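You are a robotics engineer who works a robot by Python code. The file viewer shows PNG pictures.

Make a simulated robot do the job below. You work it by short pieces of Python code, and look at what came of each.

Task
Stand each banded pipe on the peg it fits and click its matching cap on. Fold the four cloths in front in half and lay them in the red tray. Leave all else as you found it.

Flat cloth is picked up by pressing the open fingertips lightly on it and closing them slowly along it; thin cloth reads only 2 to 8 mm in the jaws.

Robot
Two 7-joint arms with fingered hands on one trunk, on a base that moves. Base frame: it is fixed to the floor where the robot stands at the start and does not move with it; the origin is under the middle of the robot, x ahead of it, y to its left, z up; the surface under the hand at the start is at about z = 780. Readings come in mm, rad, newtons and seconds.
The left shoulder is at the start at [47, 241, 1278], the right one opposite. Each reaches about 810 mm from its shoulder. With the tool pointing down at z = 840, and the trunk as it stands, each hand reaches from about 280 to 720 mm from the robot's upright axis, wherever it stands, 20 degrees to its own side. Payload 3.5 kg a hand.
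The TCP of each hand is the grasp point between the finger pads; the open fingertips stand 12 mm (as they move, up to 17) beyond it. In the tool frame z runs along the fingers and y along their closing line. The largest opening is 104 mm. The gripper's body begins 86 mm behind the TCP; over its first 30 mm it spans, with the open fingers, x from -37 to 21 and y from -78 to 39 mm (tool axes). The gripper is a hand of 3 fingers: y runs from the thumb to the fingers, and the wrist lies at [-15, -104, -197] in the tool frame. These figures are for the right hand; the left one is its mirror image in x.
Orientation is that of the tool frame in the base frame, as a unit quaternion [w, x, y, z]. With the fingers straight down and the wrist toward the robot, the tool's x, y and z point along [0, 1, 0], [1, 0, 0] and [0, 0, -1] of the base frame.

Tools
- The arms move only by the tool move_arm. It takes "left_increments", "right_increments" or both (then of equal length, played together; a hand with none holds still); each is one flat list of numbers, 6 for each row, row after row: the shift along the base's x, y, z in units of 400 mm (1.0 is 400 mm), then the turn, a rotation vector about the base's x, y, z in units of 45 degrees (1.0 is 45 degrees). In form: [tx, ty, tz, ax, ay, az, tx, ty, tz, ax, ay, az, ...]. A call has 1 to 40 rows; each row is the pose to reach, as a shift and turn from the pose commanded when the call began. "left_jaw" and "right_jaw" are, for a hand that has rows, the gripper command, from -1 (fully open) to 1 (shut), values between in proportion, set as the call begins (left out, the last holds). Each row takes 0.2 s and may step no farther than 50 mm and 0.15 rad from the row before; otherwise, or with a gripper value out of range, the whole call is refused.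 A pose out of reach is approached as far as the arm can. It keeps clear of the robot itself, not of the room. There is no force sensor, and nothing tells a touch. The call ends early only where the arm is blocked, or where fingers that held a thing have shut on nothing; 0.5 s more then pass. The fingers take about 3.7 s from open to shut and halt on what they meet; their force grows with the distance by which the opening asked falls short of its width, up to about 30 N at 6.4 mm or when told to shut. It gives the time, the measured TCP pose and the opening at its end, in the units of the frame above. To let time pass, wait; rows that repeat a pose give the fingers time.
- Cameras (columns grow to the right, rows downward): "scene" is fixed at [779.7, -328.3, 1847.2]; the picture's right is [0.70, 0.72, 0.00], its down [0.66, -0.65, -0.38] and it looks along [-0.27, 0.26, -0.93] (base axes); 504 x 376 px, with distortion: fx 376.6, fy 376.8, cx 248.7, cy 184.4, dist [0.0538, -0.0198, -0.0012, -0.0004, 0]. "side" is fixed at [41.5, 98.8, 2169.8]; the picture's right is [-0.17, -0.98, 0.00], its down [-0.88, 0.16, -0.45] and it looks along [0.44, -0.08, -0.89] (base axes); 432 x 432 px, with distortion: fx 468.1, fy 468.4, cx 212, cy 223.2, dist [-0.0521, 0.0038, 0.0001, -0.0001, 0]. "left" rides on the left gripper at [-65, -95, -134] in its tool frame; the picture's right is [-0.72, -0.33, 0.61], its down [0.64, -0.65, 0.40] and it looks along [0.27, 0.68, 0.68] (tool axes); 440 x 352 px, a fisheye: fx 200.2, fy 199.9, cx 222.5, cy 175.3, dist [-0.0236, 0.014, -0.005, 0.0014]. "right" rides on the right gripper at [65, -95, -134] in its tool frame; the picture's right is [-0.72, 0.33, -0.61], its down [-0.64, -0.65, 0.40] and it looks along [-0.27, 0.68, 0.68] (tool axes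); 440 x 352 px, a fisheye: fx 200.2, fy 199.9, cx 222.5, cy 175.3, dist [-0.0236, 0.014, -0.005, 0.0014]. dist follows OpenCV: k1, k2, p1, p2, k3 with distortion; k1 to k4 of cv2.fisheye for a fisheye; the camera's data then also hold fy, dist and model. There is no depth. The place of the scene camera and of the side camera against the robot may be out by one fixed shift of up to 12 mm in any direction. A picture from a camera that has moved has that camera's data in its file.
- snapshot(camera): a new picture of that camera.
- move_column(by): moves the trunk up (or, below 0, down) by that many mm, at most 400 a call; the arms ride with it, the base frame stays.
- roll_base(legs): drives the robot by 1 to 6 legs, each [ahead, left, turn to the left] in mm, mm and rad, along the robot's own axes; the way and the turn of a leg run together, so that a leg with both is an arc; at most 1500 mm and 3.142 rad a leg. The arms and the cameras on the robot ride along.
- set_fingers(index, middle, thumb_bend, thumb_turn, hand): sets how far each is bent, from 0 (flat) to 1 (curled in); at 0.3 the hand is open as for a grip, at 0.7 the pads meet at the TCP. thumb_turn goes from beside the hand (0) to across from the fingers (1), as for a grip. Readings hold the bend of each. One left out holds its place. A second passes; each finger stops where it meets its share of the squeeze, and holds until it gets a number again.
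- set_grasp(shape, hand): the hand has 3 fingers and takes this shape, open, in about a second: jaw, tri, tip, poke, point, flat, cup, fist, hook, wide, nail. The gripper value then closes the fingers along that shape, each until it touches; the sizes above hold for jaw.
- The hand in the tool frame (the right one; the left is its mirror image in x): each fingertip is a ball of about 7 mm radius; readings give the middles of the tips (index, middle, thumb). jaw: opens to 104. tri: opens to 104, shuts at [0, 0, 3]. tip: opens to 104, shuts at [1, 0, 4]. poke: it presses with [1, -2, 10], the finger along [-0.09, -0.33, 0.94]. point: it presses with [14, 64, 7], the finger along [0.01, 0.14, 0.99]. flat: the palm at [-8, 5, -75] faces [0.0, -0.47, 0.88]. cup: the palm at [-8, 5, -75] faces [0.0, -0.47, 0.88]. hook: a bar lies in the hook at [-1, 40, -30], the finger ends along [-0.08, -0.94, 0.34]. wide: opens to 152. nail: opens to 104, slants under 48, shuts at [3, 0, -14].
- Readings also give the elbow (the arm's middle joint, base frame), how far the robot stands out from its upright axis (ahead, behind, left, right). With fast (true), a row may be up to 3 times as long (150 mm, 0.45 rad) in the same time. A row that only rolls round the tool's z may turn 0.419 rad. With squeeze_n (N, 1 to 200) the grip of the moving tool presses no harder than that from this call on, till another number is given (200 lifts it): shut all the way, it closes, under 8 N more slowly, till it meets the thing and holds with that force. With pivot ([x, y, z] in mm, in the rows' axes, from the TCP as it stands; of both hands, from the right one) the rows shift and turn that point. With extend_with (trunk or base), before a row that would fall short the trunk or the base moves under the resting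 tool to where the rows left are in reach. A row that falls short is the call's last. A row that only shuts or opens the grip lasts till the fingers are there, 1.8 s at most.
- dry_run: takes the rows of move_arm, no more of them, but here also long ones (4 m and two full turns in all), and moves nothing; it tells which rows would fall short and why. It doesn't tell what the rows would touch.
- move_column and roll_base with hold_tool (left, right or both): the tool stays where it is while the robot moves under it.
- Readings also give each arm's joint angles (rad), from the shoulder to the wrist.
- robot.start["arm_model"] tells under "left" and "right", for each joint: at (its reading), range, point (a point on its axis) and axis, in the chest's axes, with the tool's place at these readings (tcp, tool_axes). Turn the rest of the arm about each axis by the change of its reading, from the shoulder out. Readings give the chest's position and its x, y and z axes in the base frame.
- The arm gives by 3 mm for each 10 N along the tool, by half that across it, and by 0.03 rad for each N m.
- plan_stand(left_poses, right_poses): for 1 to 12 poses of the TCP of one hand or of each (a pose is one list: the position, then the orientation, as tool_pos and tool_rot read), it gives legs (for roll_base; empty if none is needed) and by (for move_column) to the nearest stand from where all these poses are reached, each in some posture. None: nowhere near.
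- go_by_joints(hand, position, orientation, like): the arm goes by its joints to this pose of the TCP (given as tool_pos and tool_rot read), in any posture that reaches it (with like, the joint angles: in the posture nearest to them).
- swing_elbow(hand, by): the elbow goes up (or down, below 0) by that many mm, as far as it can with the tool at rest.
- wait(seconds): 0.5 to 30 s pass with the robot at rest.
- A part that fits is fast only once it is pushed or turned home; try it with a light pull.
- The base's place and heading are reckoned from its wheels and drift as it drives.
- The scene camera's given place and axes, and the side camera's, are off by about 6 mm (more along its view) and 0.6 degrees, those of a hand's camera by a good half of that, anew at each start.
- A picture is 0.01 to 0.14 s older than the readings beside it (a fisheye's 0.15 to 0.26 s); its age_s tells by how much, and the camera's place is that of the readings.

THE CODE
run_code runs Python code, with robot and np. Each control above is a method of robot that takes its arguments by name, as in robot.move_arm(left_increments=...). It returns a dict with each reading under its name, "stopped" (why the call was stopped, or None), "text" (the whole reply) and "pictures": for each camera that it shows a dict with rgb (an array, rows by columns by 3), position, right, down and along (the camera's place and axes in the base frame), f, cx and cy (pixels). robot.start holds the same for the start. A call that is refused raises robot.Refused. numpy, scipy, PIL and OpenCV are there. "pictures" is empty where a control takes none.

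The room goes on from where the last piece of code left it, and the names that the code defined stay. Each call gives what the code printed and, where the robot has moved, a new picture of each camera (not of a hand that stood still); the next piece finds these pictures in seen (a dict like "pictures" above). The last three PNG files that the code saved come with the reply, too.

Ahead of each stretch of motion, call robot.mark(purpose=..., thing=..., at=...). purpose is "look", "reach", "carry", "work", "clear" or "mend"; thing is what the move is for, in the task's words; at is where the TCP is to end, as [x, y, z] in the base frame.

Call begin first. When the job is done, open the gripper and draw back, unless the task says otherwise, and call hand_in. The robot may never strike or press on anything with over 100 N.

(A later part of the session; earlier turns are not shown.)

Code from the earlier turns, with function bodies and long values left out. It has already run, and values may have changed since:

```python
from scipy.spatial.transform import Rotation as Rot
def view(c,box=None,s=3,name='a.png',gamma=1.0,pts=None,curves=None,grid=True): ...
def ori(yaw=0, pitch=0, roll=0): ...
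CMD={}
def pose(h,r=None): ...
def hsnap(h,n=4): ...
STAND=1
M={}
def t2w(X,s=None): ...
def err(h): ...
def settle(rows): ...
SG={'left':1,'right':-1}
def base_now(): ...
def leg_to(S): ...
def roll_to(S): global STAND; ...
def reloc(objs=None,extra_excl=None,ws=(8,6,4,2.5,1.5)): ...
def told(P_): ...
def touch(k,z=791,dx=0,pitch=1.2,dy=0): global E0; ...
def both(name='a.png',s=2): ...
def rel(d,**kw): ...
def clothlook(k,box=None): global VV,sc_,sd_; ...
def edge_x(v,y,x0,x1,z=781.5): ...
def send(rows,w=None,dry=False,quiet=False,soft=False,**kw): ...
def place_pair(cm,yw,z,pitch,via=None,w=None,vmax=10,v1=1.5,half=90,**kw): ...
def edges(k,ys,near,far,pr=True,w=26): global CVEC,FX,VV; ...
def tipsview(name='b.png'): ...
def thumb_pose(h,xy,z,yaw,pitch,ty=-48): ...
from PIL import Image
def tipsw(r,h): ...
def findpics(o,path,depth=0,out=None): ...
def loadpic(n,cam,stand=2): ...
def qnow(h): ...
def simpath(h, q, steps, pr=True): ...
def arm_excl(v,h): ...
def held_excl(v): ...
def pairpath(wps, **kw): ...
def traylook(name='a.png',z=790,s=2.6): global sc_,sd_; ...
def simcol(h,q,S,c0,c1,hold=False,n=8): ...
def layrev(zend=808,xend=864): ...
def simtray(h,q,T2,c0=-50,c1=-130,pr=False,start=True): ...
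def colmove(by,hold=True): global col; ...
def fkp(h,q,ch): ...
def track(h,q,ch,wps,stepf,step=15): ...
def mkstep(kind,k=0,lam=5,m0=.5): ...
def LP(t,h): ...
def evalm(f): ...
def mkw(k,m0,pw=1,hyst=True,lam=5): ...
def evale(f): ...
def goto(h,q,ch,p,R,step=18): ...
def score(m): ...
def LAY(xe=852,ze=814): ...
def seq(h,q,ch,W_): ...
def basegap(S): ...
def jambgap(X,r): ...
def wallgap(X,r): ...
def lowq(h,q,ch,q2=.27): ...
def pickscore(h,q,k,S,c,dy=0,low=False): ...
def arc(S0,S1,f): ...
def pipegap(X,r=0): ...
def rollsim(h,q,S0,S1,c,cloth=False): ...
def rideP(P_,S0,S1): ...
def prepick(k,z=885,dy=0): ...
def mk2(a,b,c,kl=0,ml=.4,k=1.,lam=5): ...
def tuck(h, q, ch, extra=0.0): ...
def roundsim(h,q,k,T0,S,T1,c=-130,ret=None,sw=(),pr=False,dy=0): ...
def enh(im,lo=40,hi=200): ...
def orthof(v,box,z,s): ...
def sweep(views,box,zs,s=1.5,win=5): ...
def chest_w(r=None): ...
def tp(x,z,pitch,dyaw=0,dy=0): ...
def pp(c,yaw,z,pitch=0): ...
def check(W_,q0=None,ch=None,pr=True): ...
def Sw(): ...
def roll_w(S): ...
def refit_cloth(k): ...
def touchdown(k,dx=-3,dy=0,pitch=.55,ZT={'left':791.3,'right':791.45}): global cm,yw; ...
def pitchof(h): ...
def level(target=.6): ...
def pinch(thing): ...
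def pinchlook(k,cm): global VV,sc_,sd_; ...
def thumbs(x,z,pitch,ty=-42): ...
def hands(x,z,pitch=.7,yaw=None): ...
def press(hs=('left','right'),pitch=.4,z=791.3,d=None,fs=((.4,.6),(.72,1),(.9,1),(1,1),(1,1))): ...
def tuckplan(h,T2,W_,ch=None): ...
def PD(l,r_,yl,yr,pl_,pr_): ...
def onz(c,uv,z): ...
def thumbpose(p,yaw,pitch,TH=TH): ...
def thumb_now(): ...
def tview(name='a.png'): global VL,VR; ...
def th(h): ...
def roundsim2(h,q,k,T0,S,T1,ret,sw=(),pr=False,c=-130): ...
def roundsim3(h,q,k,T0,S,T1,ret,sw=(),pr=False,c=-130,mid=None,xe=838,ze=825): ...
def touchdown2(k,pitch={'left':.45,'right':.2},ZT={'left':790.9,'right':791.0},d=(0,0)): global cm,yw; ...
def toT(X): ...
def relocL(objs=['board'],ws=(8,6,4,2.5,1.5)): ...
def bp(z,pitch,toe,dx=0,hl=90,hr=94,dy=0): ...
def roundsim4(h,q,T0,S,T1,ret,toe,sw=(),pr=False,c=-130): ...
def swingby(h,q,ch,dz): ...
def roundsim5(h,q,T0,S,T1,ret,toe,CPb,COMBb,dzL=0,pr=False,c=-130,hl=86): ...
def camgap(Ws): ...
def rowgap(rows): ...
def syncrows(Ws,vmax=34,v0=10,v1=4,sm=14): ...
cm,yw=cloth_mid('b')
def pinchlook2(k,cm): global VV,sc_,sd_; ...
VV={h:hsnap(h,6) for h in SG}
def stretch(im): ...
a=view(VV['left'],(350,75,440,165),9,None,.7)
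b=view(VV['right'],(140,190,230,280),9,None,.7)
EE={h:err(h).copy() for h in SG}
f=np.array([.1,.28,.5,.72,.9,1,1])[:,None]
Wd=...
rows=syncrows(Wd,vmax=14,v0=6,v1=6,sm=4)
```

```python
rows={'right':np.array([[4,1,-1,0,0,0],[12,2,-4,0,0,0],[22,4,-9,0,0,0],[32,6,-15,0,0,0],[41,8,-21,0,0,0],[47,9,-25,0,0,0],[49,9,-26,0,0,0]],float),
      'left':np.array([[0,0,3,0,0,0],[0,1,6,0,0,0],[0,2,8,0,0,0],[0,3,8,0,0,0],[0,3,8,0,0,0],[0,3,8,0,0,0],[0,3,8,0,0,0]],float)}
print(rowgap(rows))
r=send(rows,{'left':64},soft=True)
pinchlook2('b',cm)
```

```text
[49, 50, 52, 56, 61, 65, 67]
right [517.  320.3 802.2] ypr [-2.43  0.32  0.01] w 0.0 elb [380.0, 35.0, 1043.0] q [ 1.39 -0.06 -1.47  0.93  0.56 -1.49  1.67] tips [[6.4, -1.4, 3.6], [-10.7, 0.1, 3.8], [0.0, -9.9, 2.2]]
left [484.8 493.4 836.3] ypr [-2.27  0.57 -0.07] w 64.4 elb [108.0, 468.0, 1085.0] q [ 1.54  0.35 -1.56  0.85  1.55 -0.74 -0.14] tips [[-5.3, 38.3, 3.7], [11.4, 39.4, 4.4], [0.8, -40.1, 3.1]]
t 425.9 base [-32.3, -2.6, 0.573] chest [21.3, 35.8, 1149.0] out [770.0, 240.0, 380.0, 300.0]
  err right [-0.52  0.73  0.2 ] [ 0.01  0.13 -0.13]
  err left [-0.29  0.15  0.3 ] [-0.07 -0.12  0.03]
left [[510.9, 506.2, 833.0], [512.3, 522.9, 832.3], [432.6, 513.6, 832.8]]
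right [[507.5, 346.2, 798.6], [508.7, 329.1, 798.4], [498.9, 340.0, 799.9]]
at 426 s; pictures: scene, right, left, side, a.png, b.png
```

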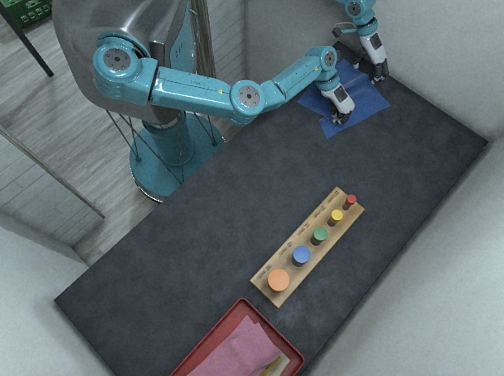

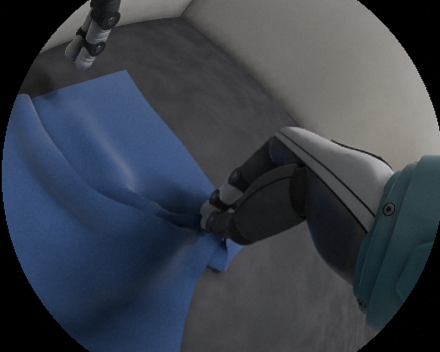

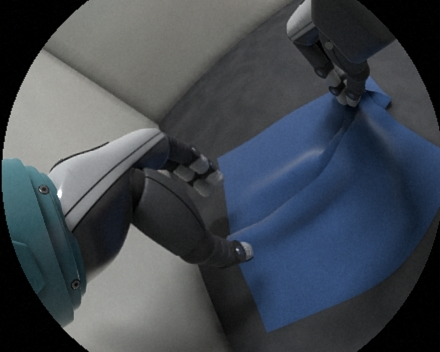

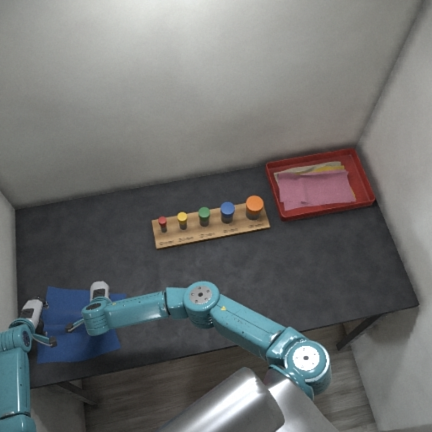

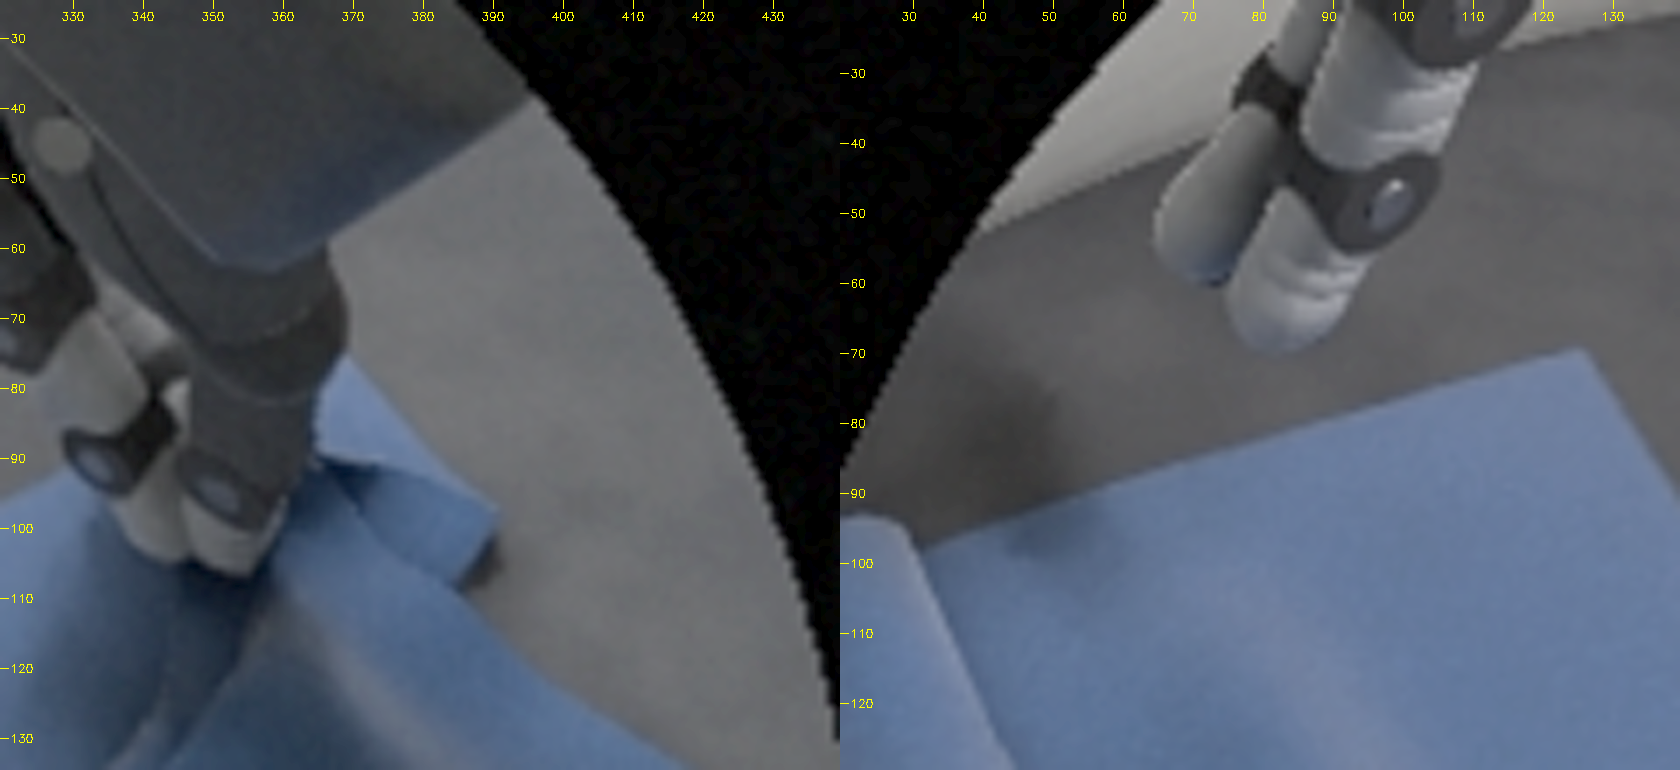

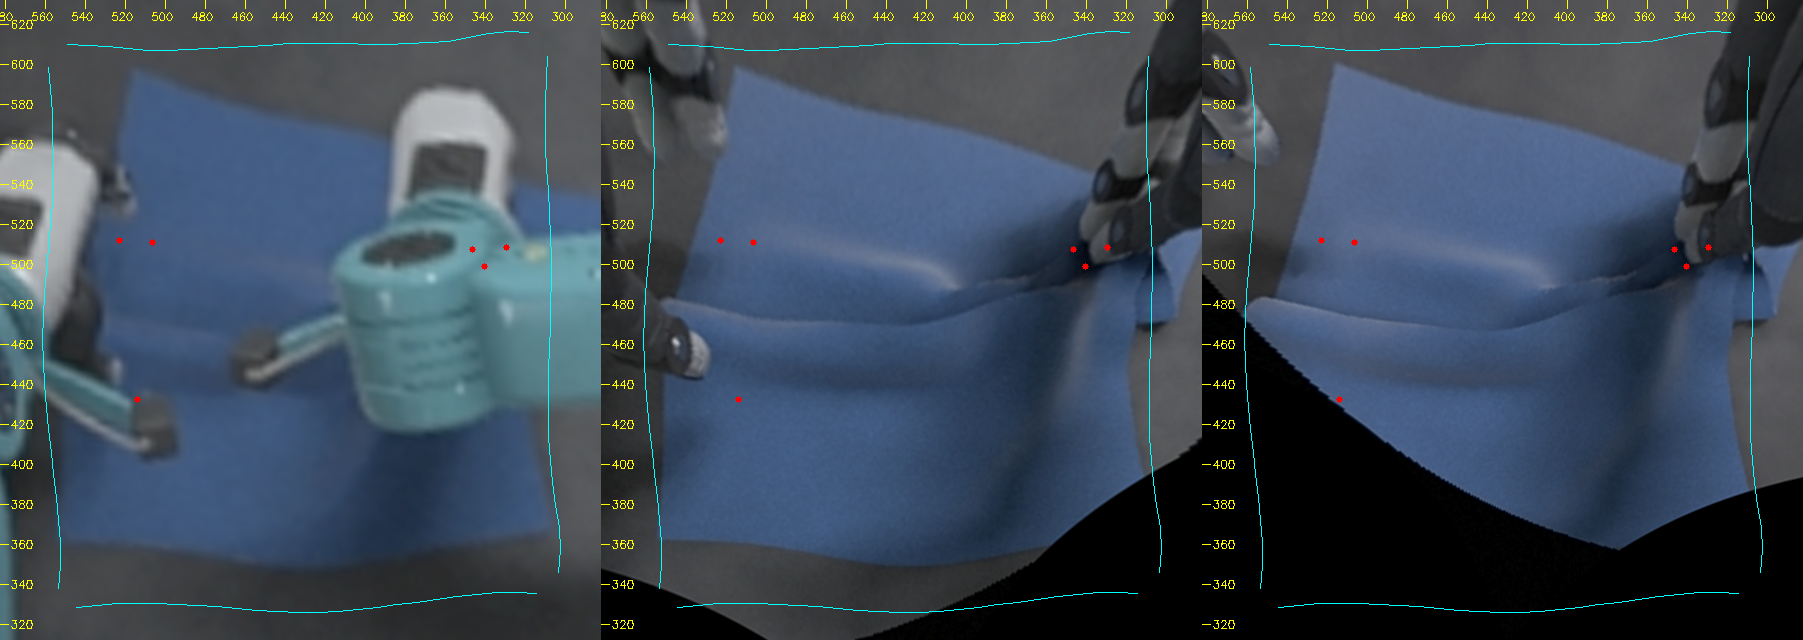

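```python
c0=t2w(CMD['right'][0])
Wd=[{'right':(np.array([495,338,816.]),ori(-1,.45)),'left':(np.array([476,508,836.]),ori(-3,.45))},{'right':(np.array([468,331,832.]),ori(-1,.45)),'left':(np.array([480,503,830.]),ori(-7,.45))}]
print(check(Wd)[0]);rows=syncrows(Wd,vmax=12,v0=6,v1=4,sm=6);print(rowgap(rows))
if min(rowgap(rows))>44:
    r=send(rows,soft=True)
    pinchlook2('b',cm)
```

```text
chk left 15 {'wall': 19.63, 'body': 192.26, 'joint': 0.68, 'q2': 0.28, 'q4': 0.73, 'ez': 232.49} q [ 1.51  0.28 -1.5   0.73  1.65 -0.78 -0.38]
  chk right 29 {'wall': 226.25, 'body': 142.17, 'joint': 0.37, 'q2': -0.03, 'q4': 1.02, 'ez': 201.78} q [ 1.41 -0.   -1.48  1.19  0.59 -1.67  1.77]
14.633783157249695
[60, 53, 50, 50, 53]
left [491.5 483.9 829.7] ypr [-8.11  0.66 -0.12] w 64.4 elb [120.0, 454.0, 1077.0] q [ 1.51  0.28 -1.5   0.74  1.64 -0.78 -0.37] tips [[-5.3, 38.3, 3.7], [11.4, 39.4, 4.4], [0.8, -40.1, 3.1]]
right [476.2 312.3 832.1] ypr [-2.43  0.57  0.09] w 0.0 elb [391.0, 23.0, 1045.0] q [ 1.4  -0.   -1.45  1.19  0.56 -1.68  1.76] tips [[5.8, -1.8, 2.3], [-10.7, 0.1, 3.8], [0.0, -9.9, 2.2]]
t 427.3 base [-32.3, -2.6, 0.573] chest [21.3, 35.7, 1149.1] out [770.0, 240.0, 360.0, 290.0]
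  err left [-0.45 -0.19 -0.3 ] [-0.14 -0.19  0.18]
  err right [ 0.14 -0.1   0.1 ] [ 0.09 -0.12 -0.13]
left [[517.0, 493.0, 826.5], [520.1, 509.4, 825.7], [439.9, 508.3, 826.1]]
right [[466.5, 336.7, 829.8], [468.1, 320.2, 828.3], [458.3, 331.1, 829.8]]
at 430 s; pictures: scene, right, left, side, a.png, b.png
```

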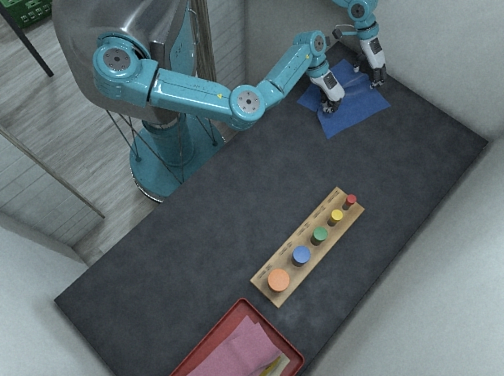

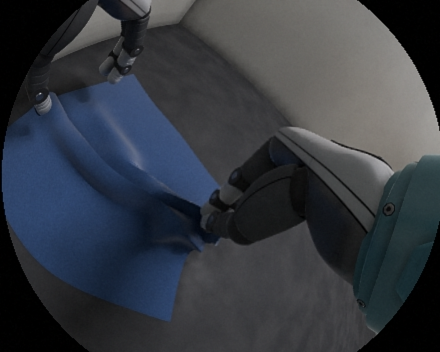

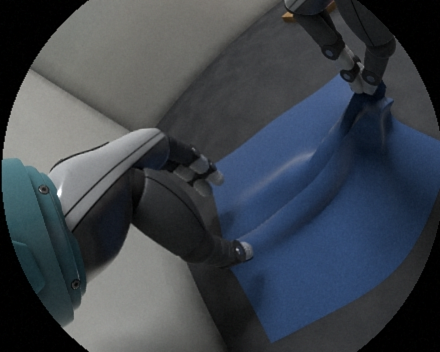

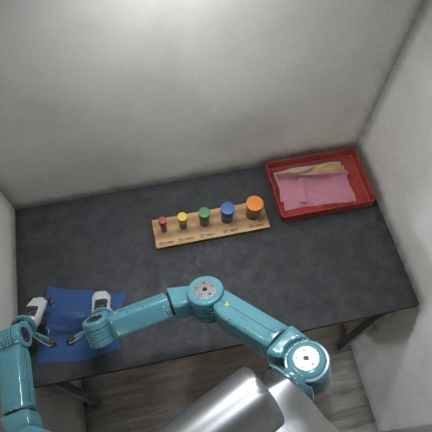

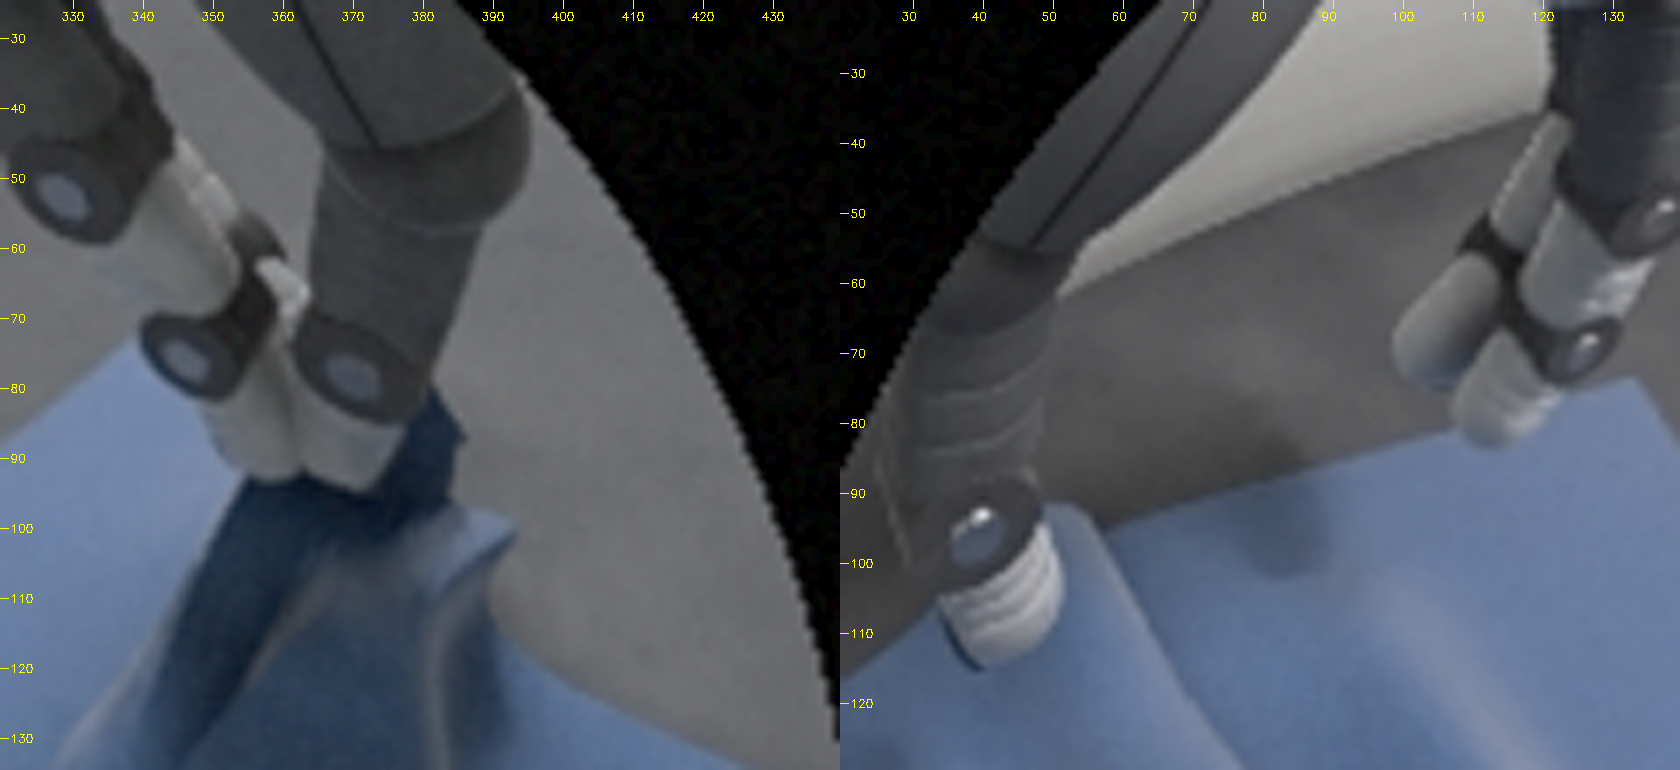

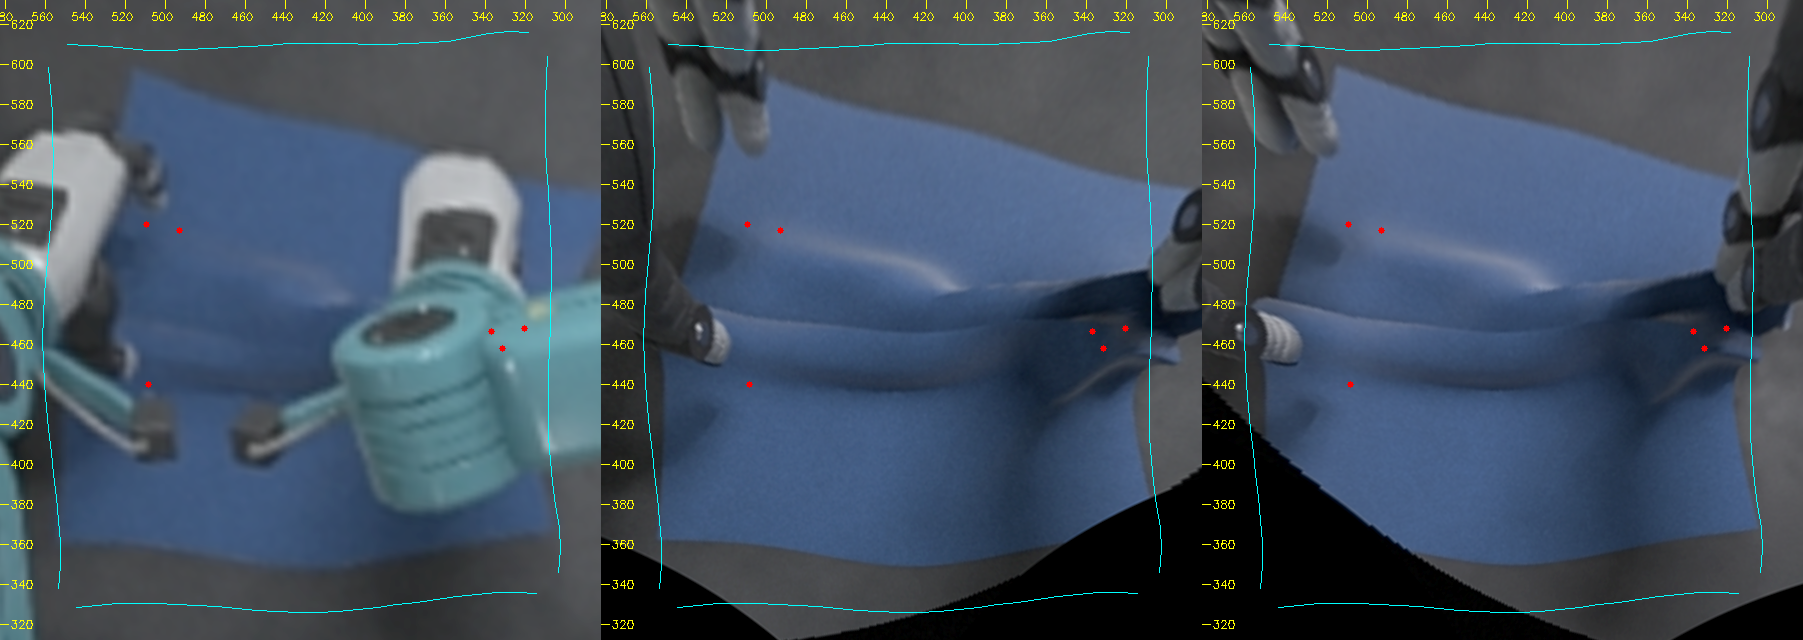

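```python
Wd=[{'left':(np.array([466,502,826.]),ori(-6,.45)),'right':(t2w(CMD['right'][0]),Rot.from_euler('z',M['d%d'%STAND][2])*CMD['right'][1])}]
rows=syncrows(Wd,vmax=5,v0=4,v1=3,sm=2);print(rowgap(rows),check(Wd)[0])
r=send({'left':rows['left']},{'left':21},soft=True)
r=send({'left':np.zeros((1,6))},{'left':21},soft=True) if r['left_opening']>24 else r
EE['left']=err('left').copy();print(t2w(tipsw(r,'left')[3]).round(1).tolist())
VV={h:hsnap(h,4) for h in SG}
a=view(VV['left'],(180,170,300,280),7,None,.7);b=view(VV['right'],(10,50,130,160),7,None,.7)
Image.fromarray(np.hstack([stretch(a),stretch(b)]).astype(np.uint8)).save('a.png')
```

```text
chk left 17 {'wall': 21.89, 'body': 203.91, 'joint': 0.76, 'q2': 0.36, 'q4': 0.87, 'ez': 231.79} q [ 1.51  0.36 -1.53  0.87  1.59 -0.75 -0.26]
  chk right 37 {'wall': 232.21, 'body': 146.57, 'joint': 0.33, 'q2': -0.0, 'q4': 1.19, 'ez': 200.79} q [ 1.4  -0.   -1.45  1.19  0.56 -1.68  1.76]
[52, 51, 51] 16.88791173416257
left [477.2 482.7 826. ] ypr [-7.22  0.57 -0.05] w 25.6 elb [103.0, 471.0, 1081.0] q [ 1.53  0.36 -1.58  0.88  1.62 -0.72 -0.25] tips [[-7.1, 19.6, 3.5], [10.7, 19.2, 4.3], [0.0, -21.2, 2.7]]
t 431.5 base [-32.3, -2.6, 0.573] chest [21.2, 35.6, 1149.3] out [750.0, 240.0, 380.0, 290.0]
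  err left [-0.73 -0.71  0.  ] [-0.06 -0.11  0.08]
Traceback (most recent call last):
  File "code222", line 5, in <module>
    r=send({'left':np.zeros((1,6))},{'left':21},soft=True) if r['left_opening']>24 else r
                                                              ~^^^^^^^^^^^^^^^^
KeyError: 'left_opening'
at 431 s; pictures: scene, left, side
```

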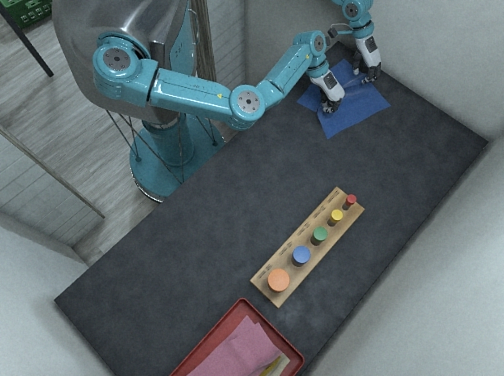

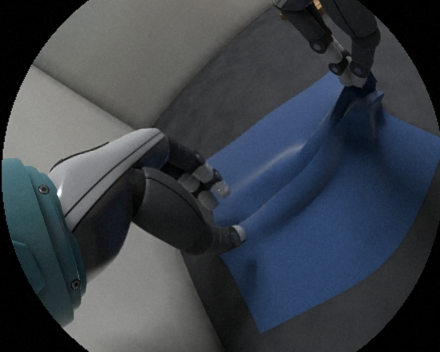

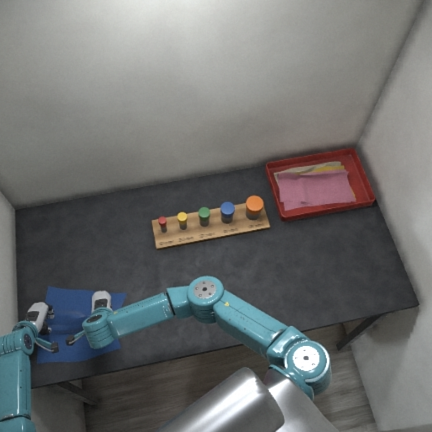

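```python
EE['left']=err('left').copy();h='left'
pe=(pose(h)[1]*CMD[h][1].inv()).as_rotvec()*.7
P_=told((np.array([472,502,791.2]),ori(-6,.38)));d_=P_[0]-EE[h]-CMD[h][0];rv=(P_[1]*CMD[h][1].inv()).as_rotvec()-pe*[1,1,0]
rows=np.array([np.r_[d_[:2]*g,d_[2]*f,rv*min(1,2*g)] for f,g in ((.15,.02),(.36,.1),(.56,.35),(.73,.62),(.86,.85),(.94,1),(.98,1),(1,1),(1,1))])
r=send({'left':rows},soft=True);print('give',err(h)-EE[h],pitchof(h))
pinchlook2('b',cm)
```

```text
left [484.4 483.9 792.6] ypr [-7.22  0.57 -0.05] w 20.9 elb [118.0, 449.0, 1060.0] q [ 1.45  0.28 -1.53  0.7   1.66 -0.7  -0.39] tips [[-6.0, 18.5, 4.4], [11.4, 18.3, 3.9], [-0.2, -18.4, 3.4]]
t 433.4 base [-32.3, -2.6, 0.573] chest [21.0, 35.4, 1149.4] out [750.0, 240.0, 360.0, 290.0]
  err left [-0.26 -0.08  1.4 ] [-0.11 -0.26  0.08]
give [0.47 0.63 1.4 ] 0.5713357217469783
left [[490.3, 494.8, 788.4], [491.9, 512.1, 788.9], [454.2, 504.3, 789.0]]
right [[467.7, 336.9, 829.2], [467.9, 320.2, 828.4], [458.1, 331.1, 829.9]]
at 436 s; pictures: scene, left, side, a.png, b.png
```

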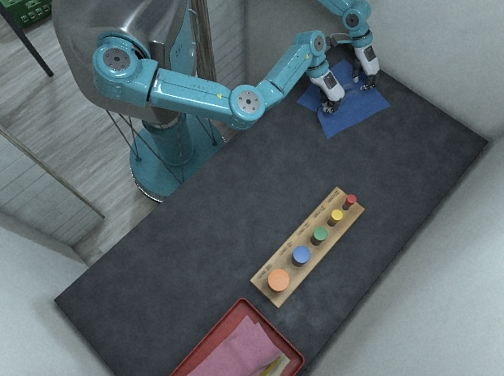

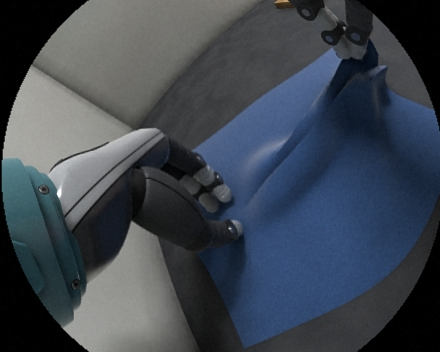

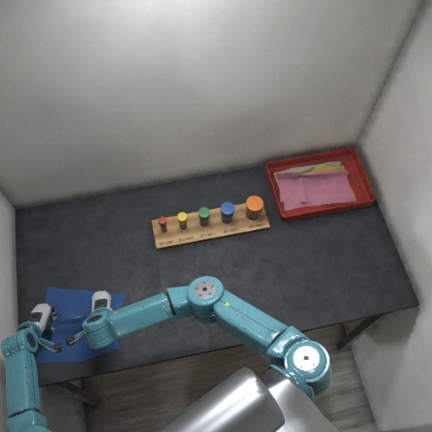

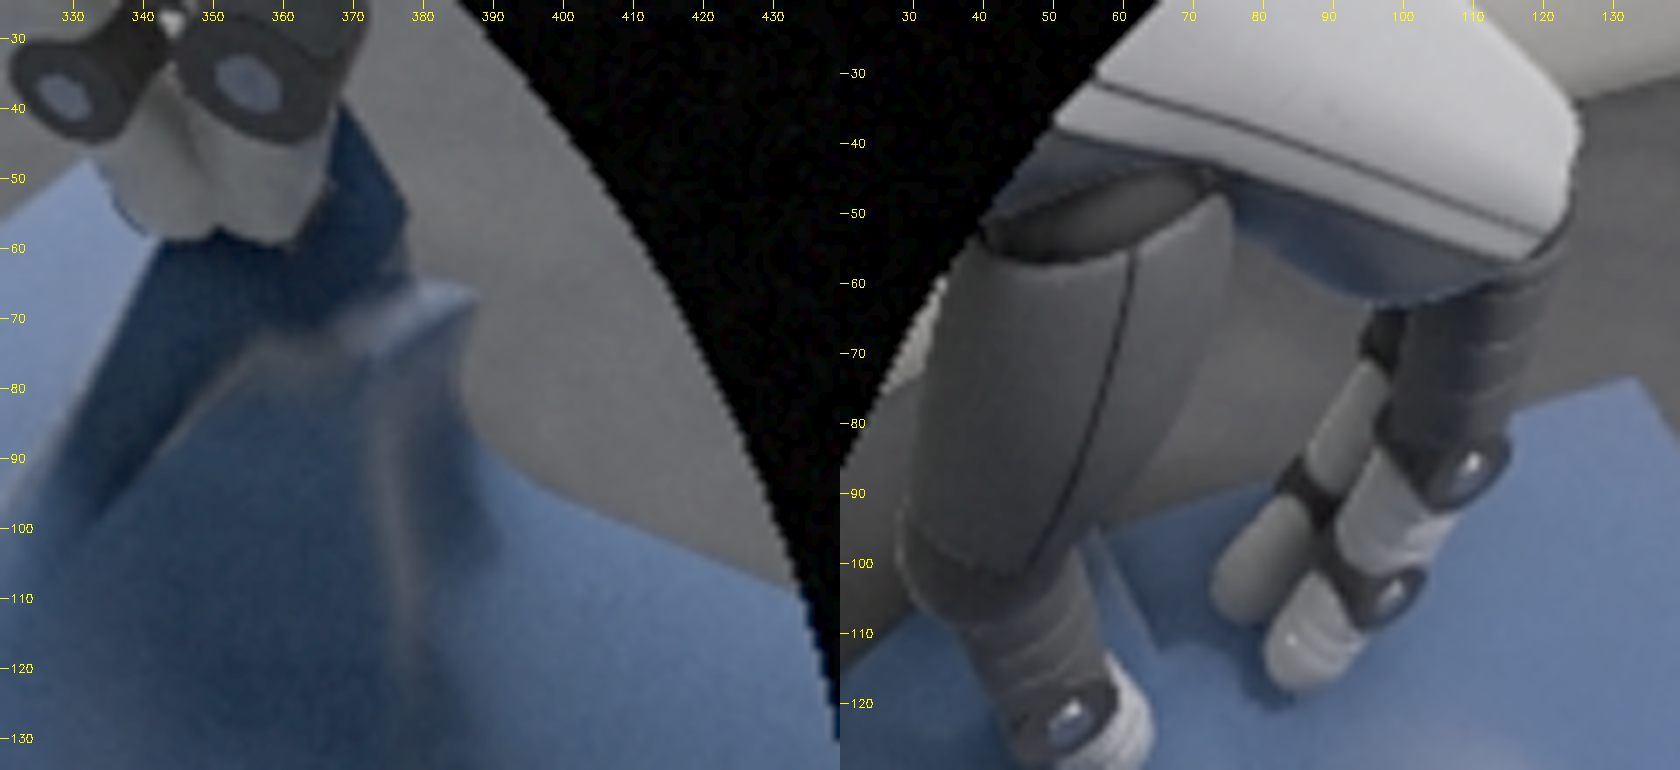

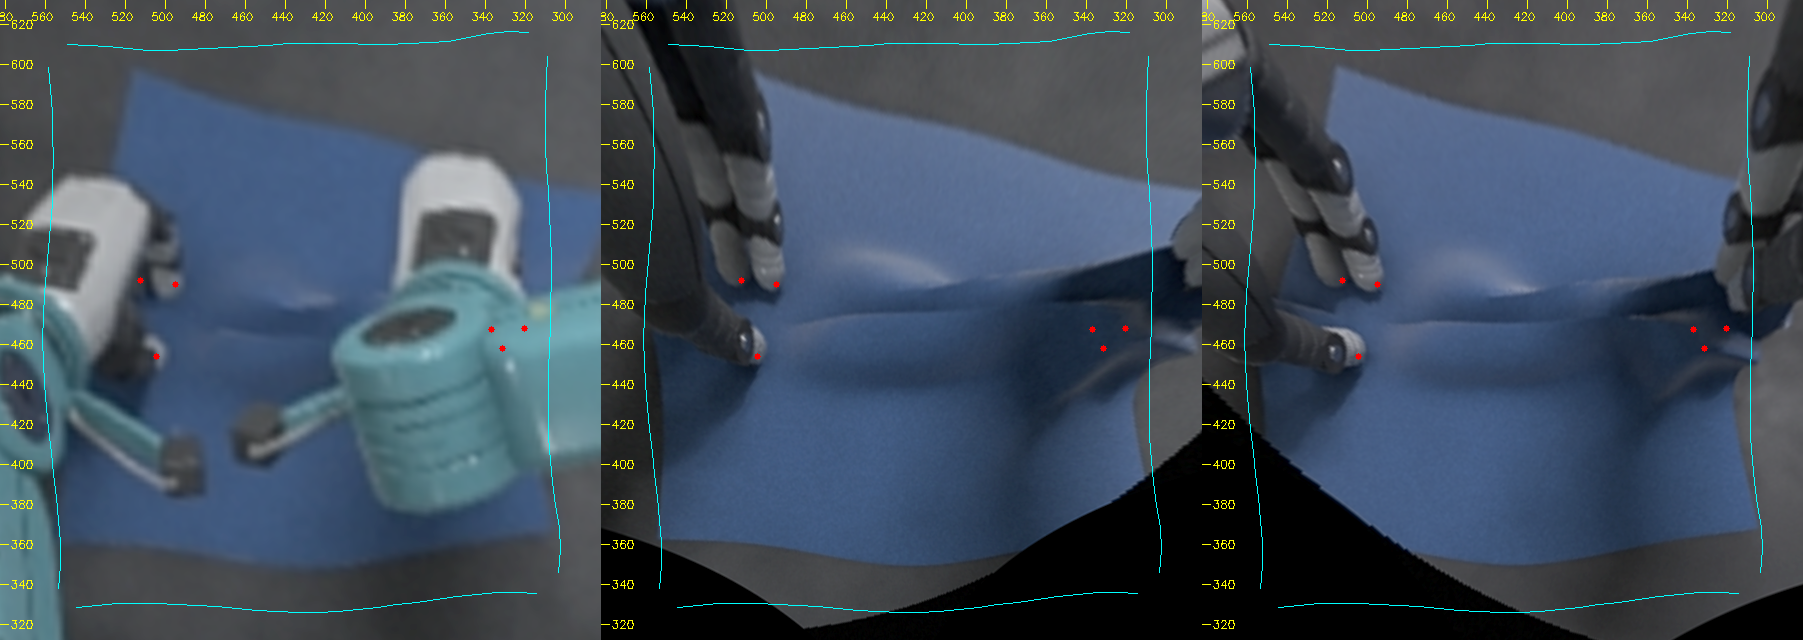

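```python
robot.mark(purpose='work',thing='blue cloth',at=[float(x) for x in CMD['left'][0]])
r=send({'left':np.array([[0,0,.3,0,0,0]])},soft=True)
r=send({'left':np.zeros((1,6))},{'left':0},soft=True,squeeze_n=6)
pinchlook2('b',cm)
```

```text
left [484.4 483.9 792.4] ypr [-7.22  0.57 -0.05] w 21.4 elb [118.0, 449.0, 1060.0] q [ 1.45  0.28 -1.53  0.7   1.66 -0.7  -0.39] tips [[-6.0, 18.5, 4.4], [11.4, 18.3, 3.9], [0.1, -18.8, 3.2]]
t 435.9 base [-32.3, -2.6, 0.573] chest [21.1, 35.5, 1149.3] out [750.0, 240.0, 360.0, 290.0]
  err left [-0.26 -0.08  0.9 ] [-0.11 -0.26  0.08]
left [483.8 483.8 793.3] ypr [-7.22  0.5  -0.13] w 0.0 elb [118.0, 449.0, 1061.0] q [ 1.46  0.28 -1.53  0.71  1.66 -0.7  -0.39] tips [[-5.8, -0.2, 3.0], [10.9, -1.4, 3.0], [0.6, -7.3, 3.6]]
t 437.6 base [-32.3, -2.6, 0.573] chest [20.7, 35.4, 1149.3] out [740.0, 240.0, 360.0, 290.0]
  err left [-0.86 -0.18  1.8 ] [-0.19 -0.18  0.08]
left [[471.1, 496.8, 790.3], [471.6, 513.5, 790.3], [464.7, 503.9, 789.6]]
right [[467.2, 336.7, 829.5], [467.8, 320.0, 828.4], [457.6, 330.9, 830.2]]
at 439 s; pictures: scene, left, side, a.png, b.png
```

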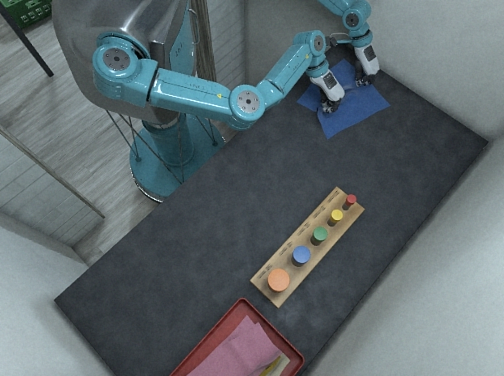

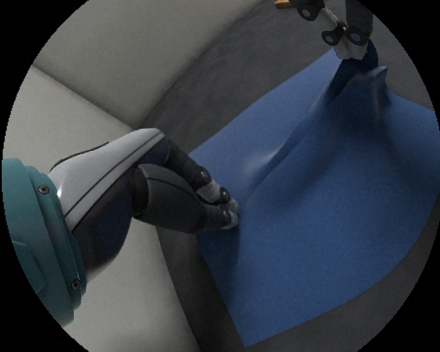

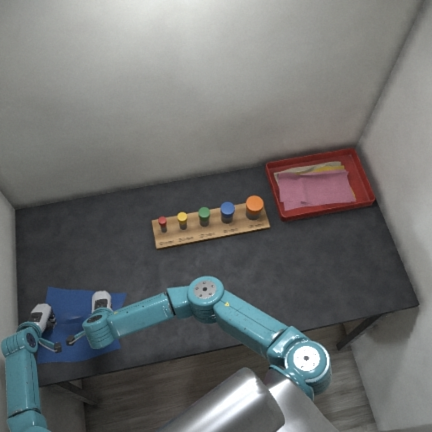

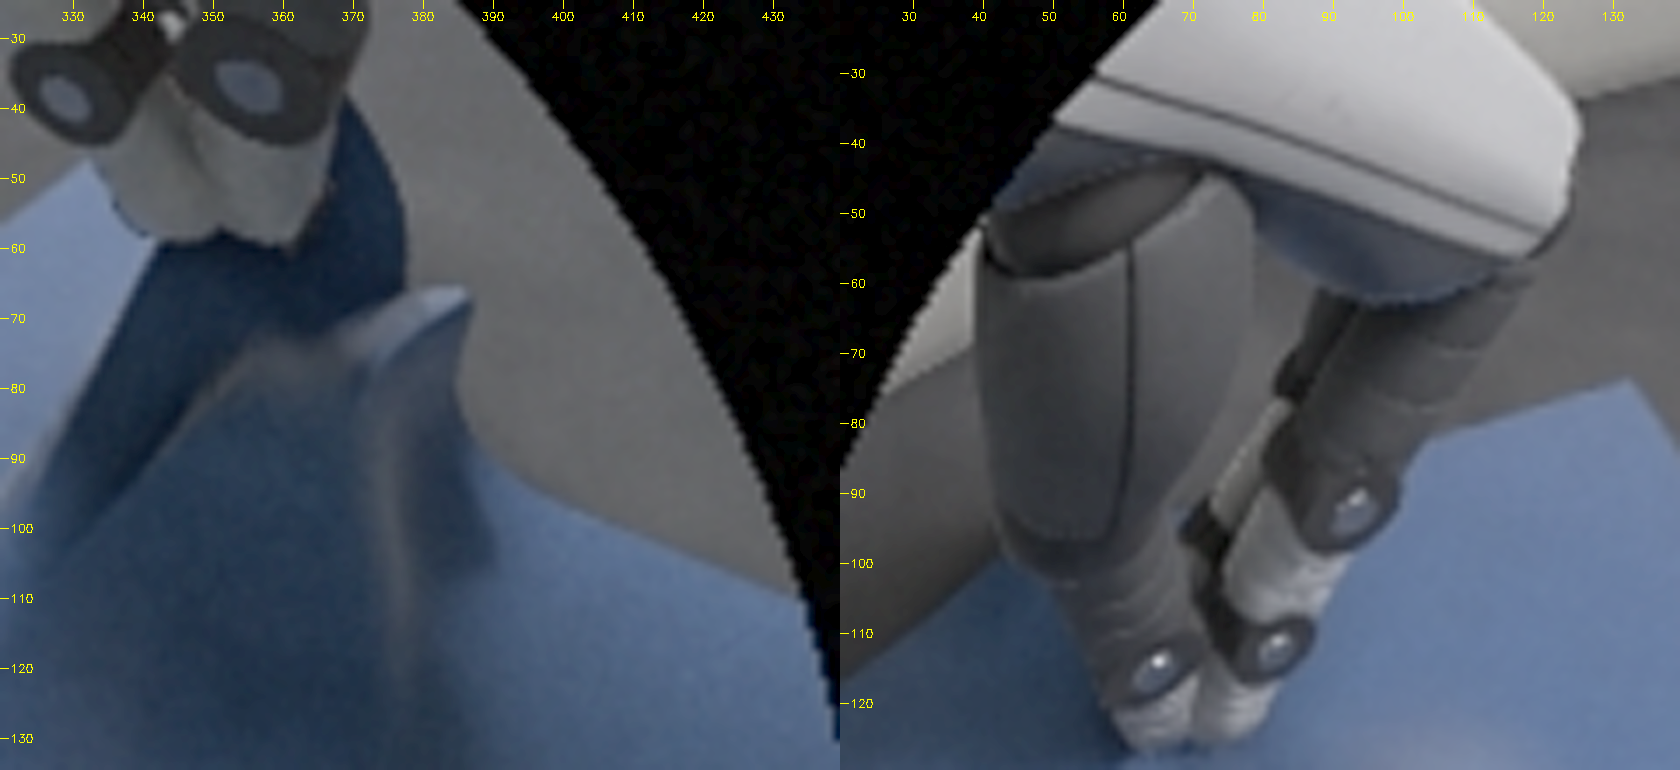

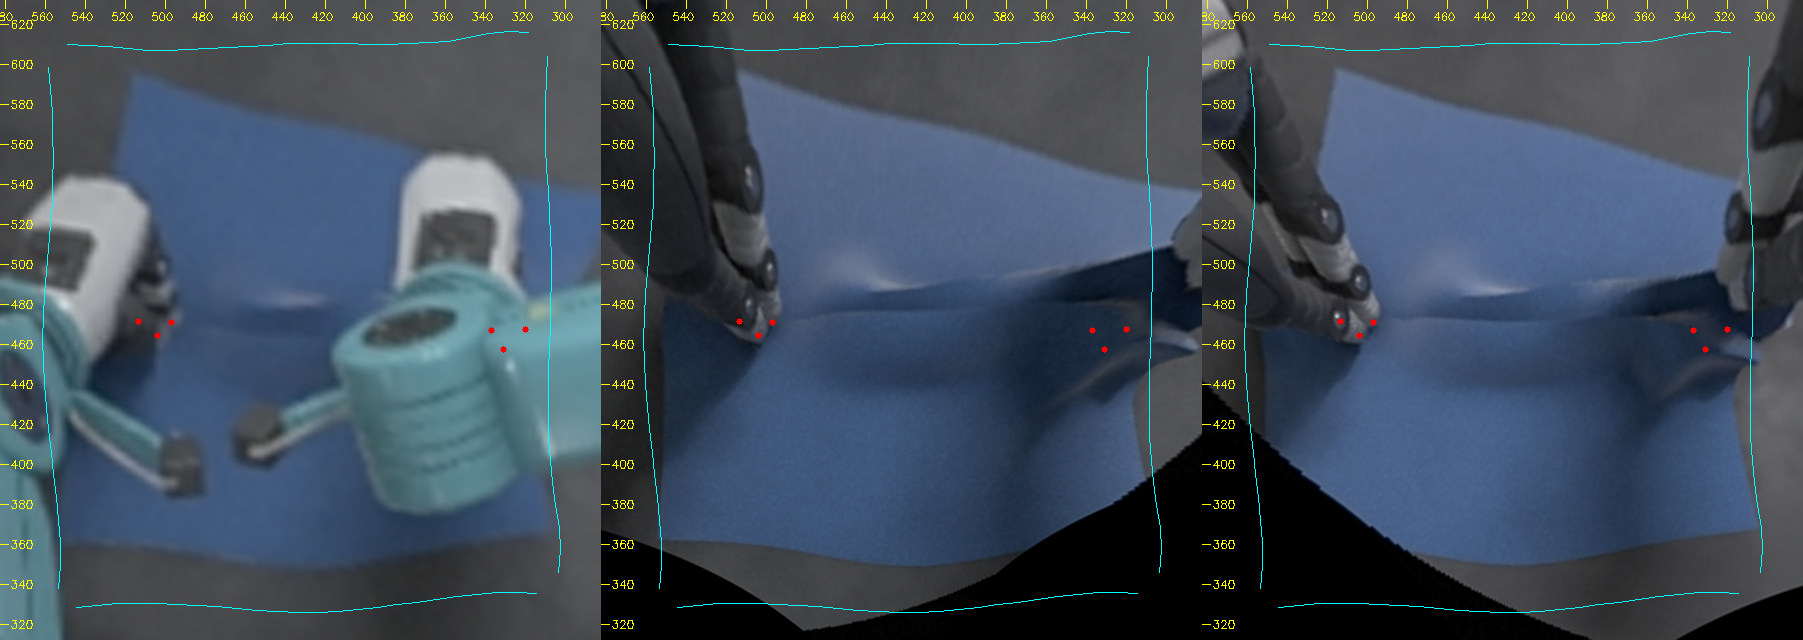

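```python
robot.mark(purpose='mend',thing='blue cloth',at=[float(x) for x in CMD['left'][0]])
r=send({'left':np.array([[0,0,6,0,0,0],[0,0,15,0,0,0],[0,0,26,0,0,0],[0,0,32,0,0,0]],float)},soft=True)
pinchlook2('b',cm)
```

```text
left [483.9 484.3 823.5] ypr [-7.22  0.41 -0.06] w 0.0 elb [111.0, 462.0, 1076.0] q [ 1.51  0.32 -1.54  0.8   1.62 -0.74 -0.3 ] tips [[-6.1, 0.6, 3.0], [11.5, 3.2, 4.2], [0.7, -7.7, 4.2]]
t 440.0 base [-32.3, -2.6, 0.573] chest [21.2, 35.7, 1149.3] out [740.0, 240.0, 370.0, 290.0]
  err left [-0.76  0.32  0.  ] [-0.1  -0.1   0.08]
left [[471.9, 496.9, 820.5], [476.3, 514.1, 819.3], [464.4, 504.5, 819.2]]
right [[467.6, 336.9, 829.3], [468.2, 320.2, 828.2], [456.9, 330.3, 828.6]]
at 442 s; pictures: scene, left, side, a.png, b.png
```

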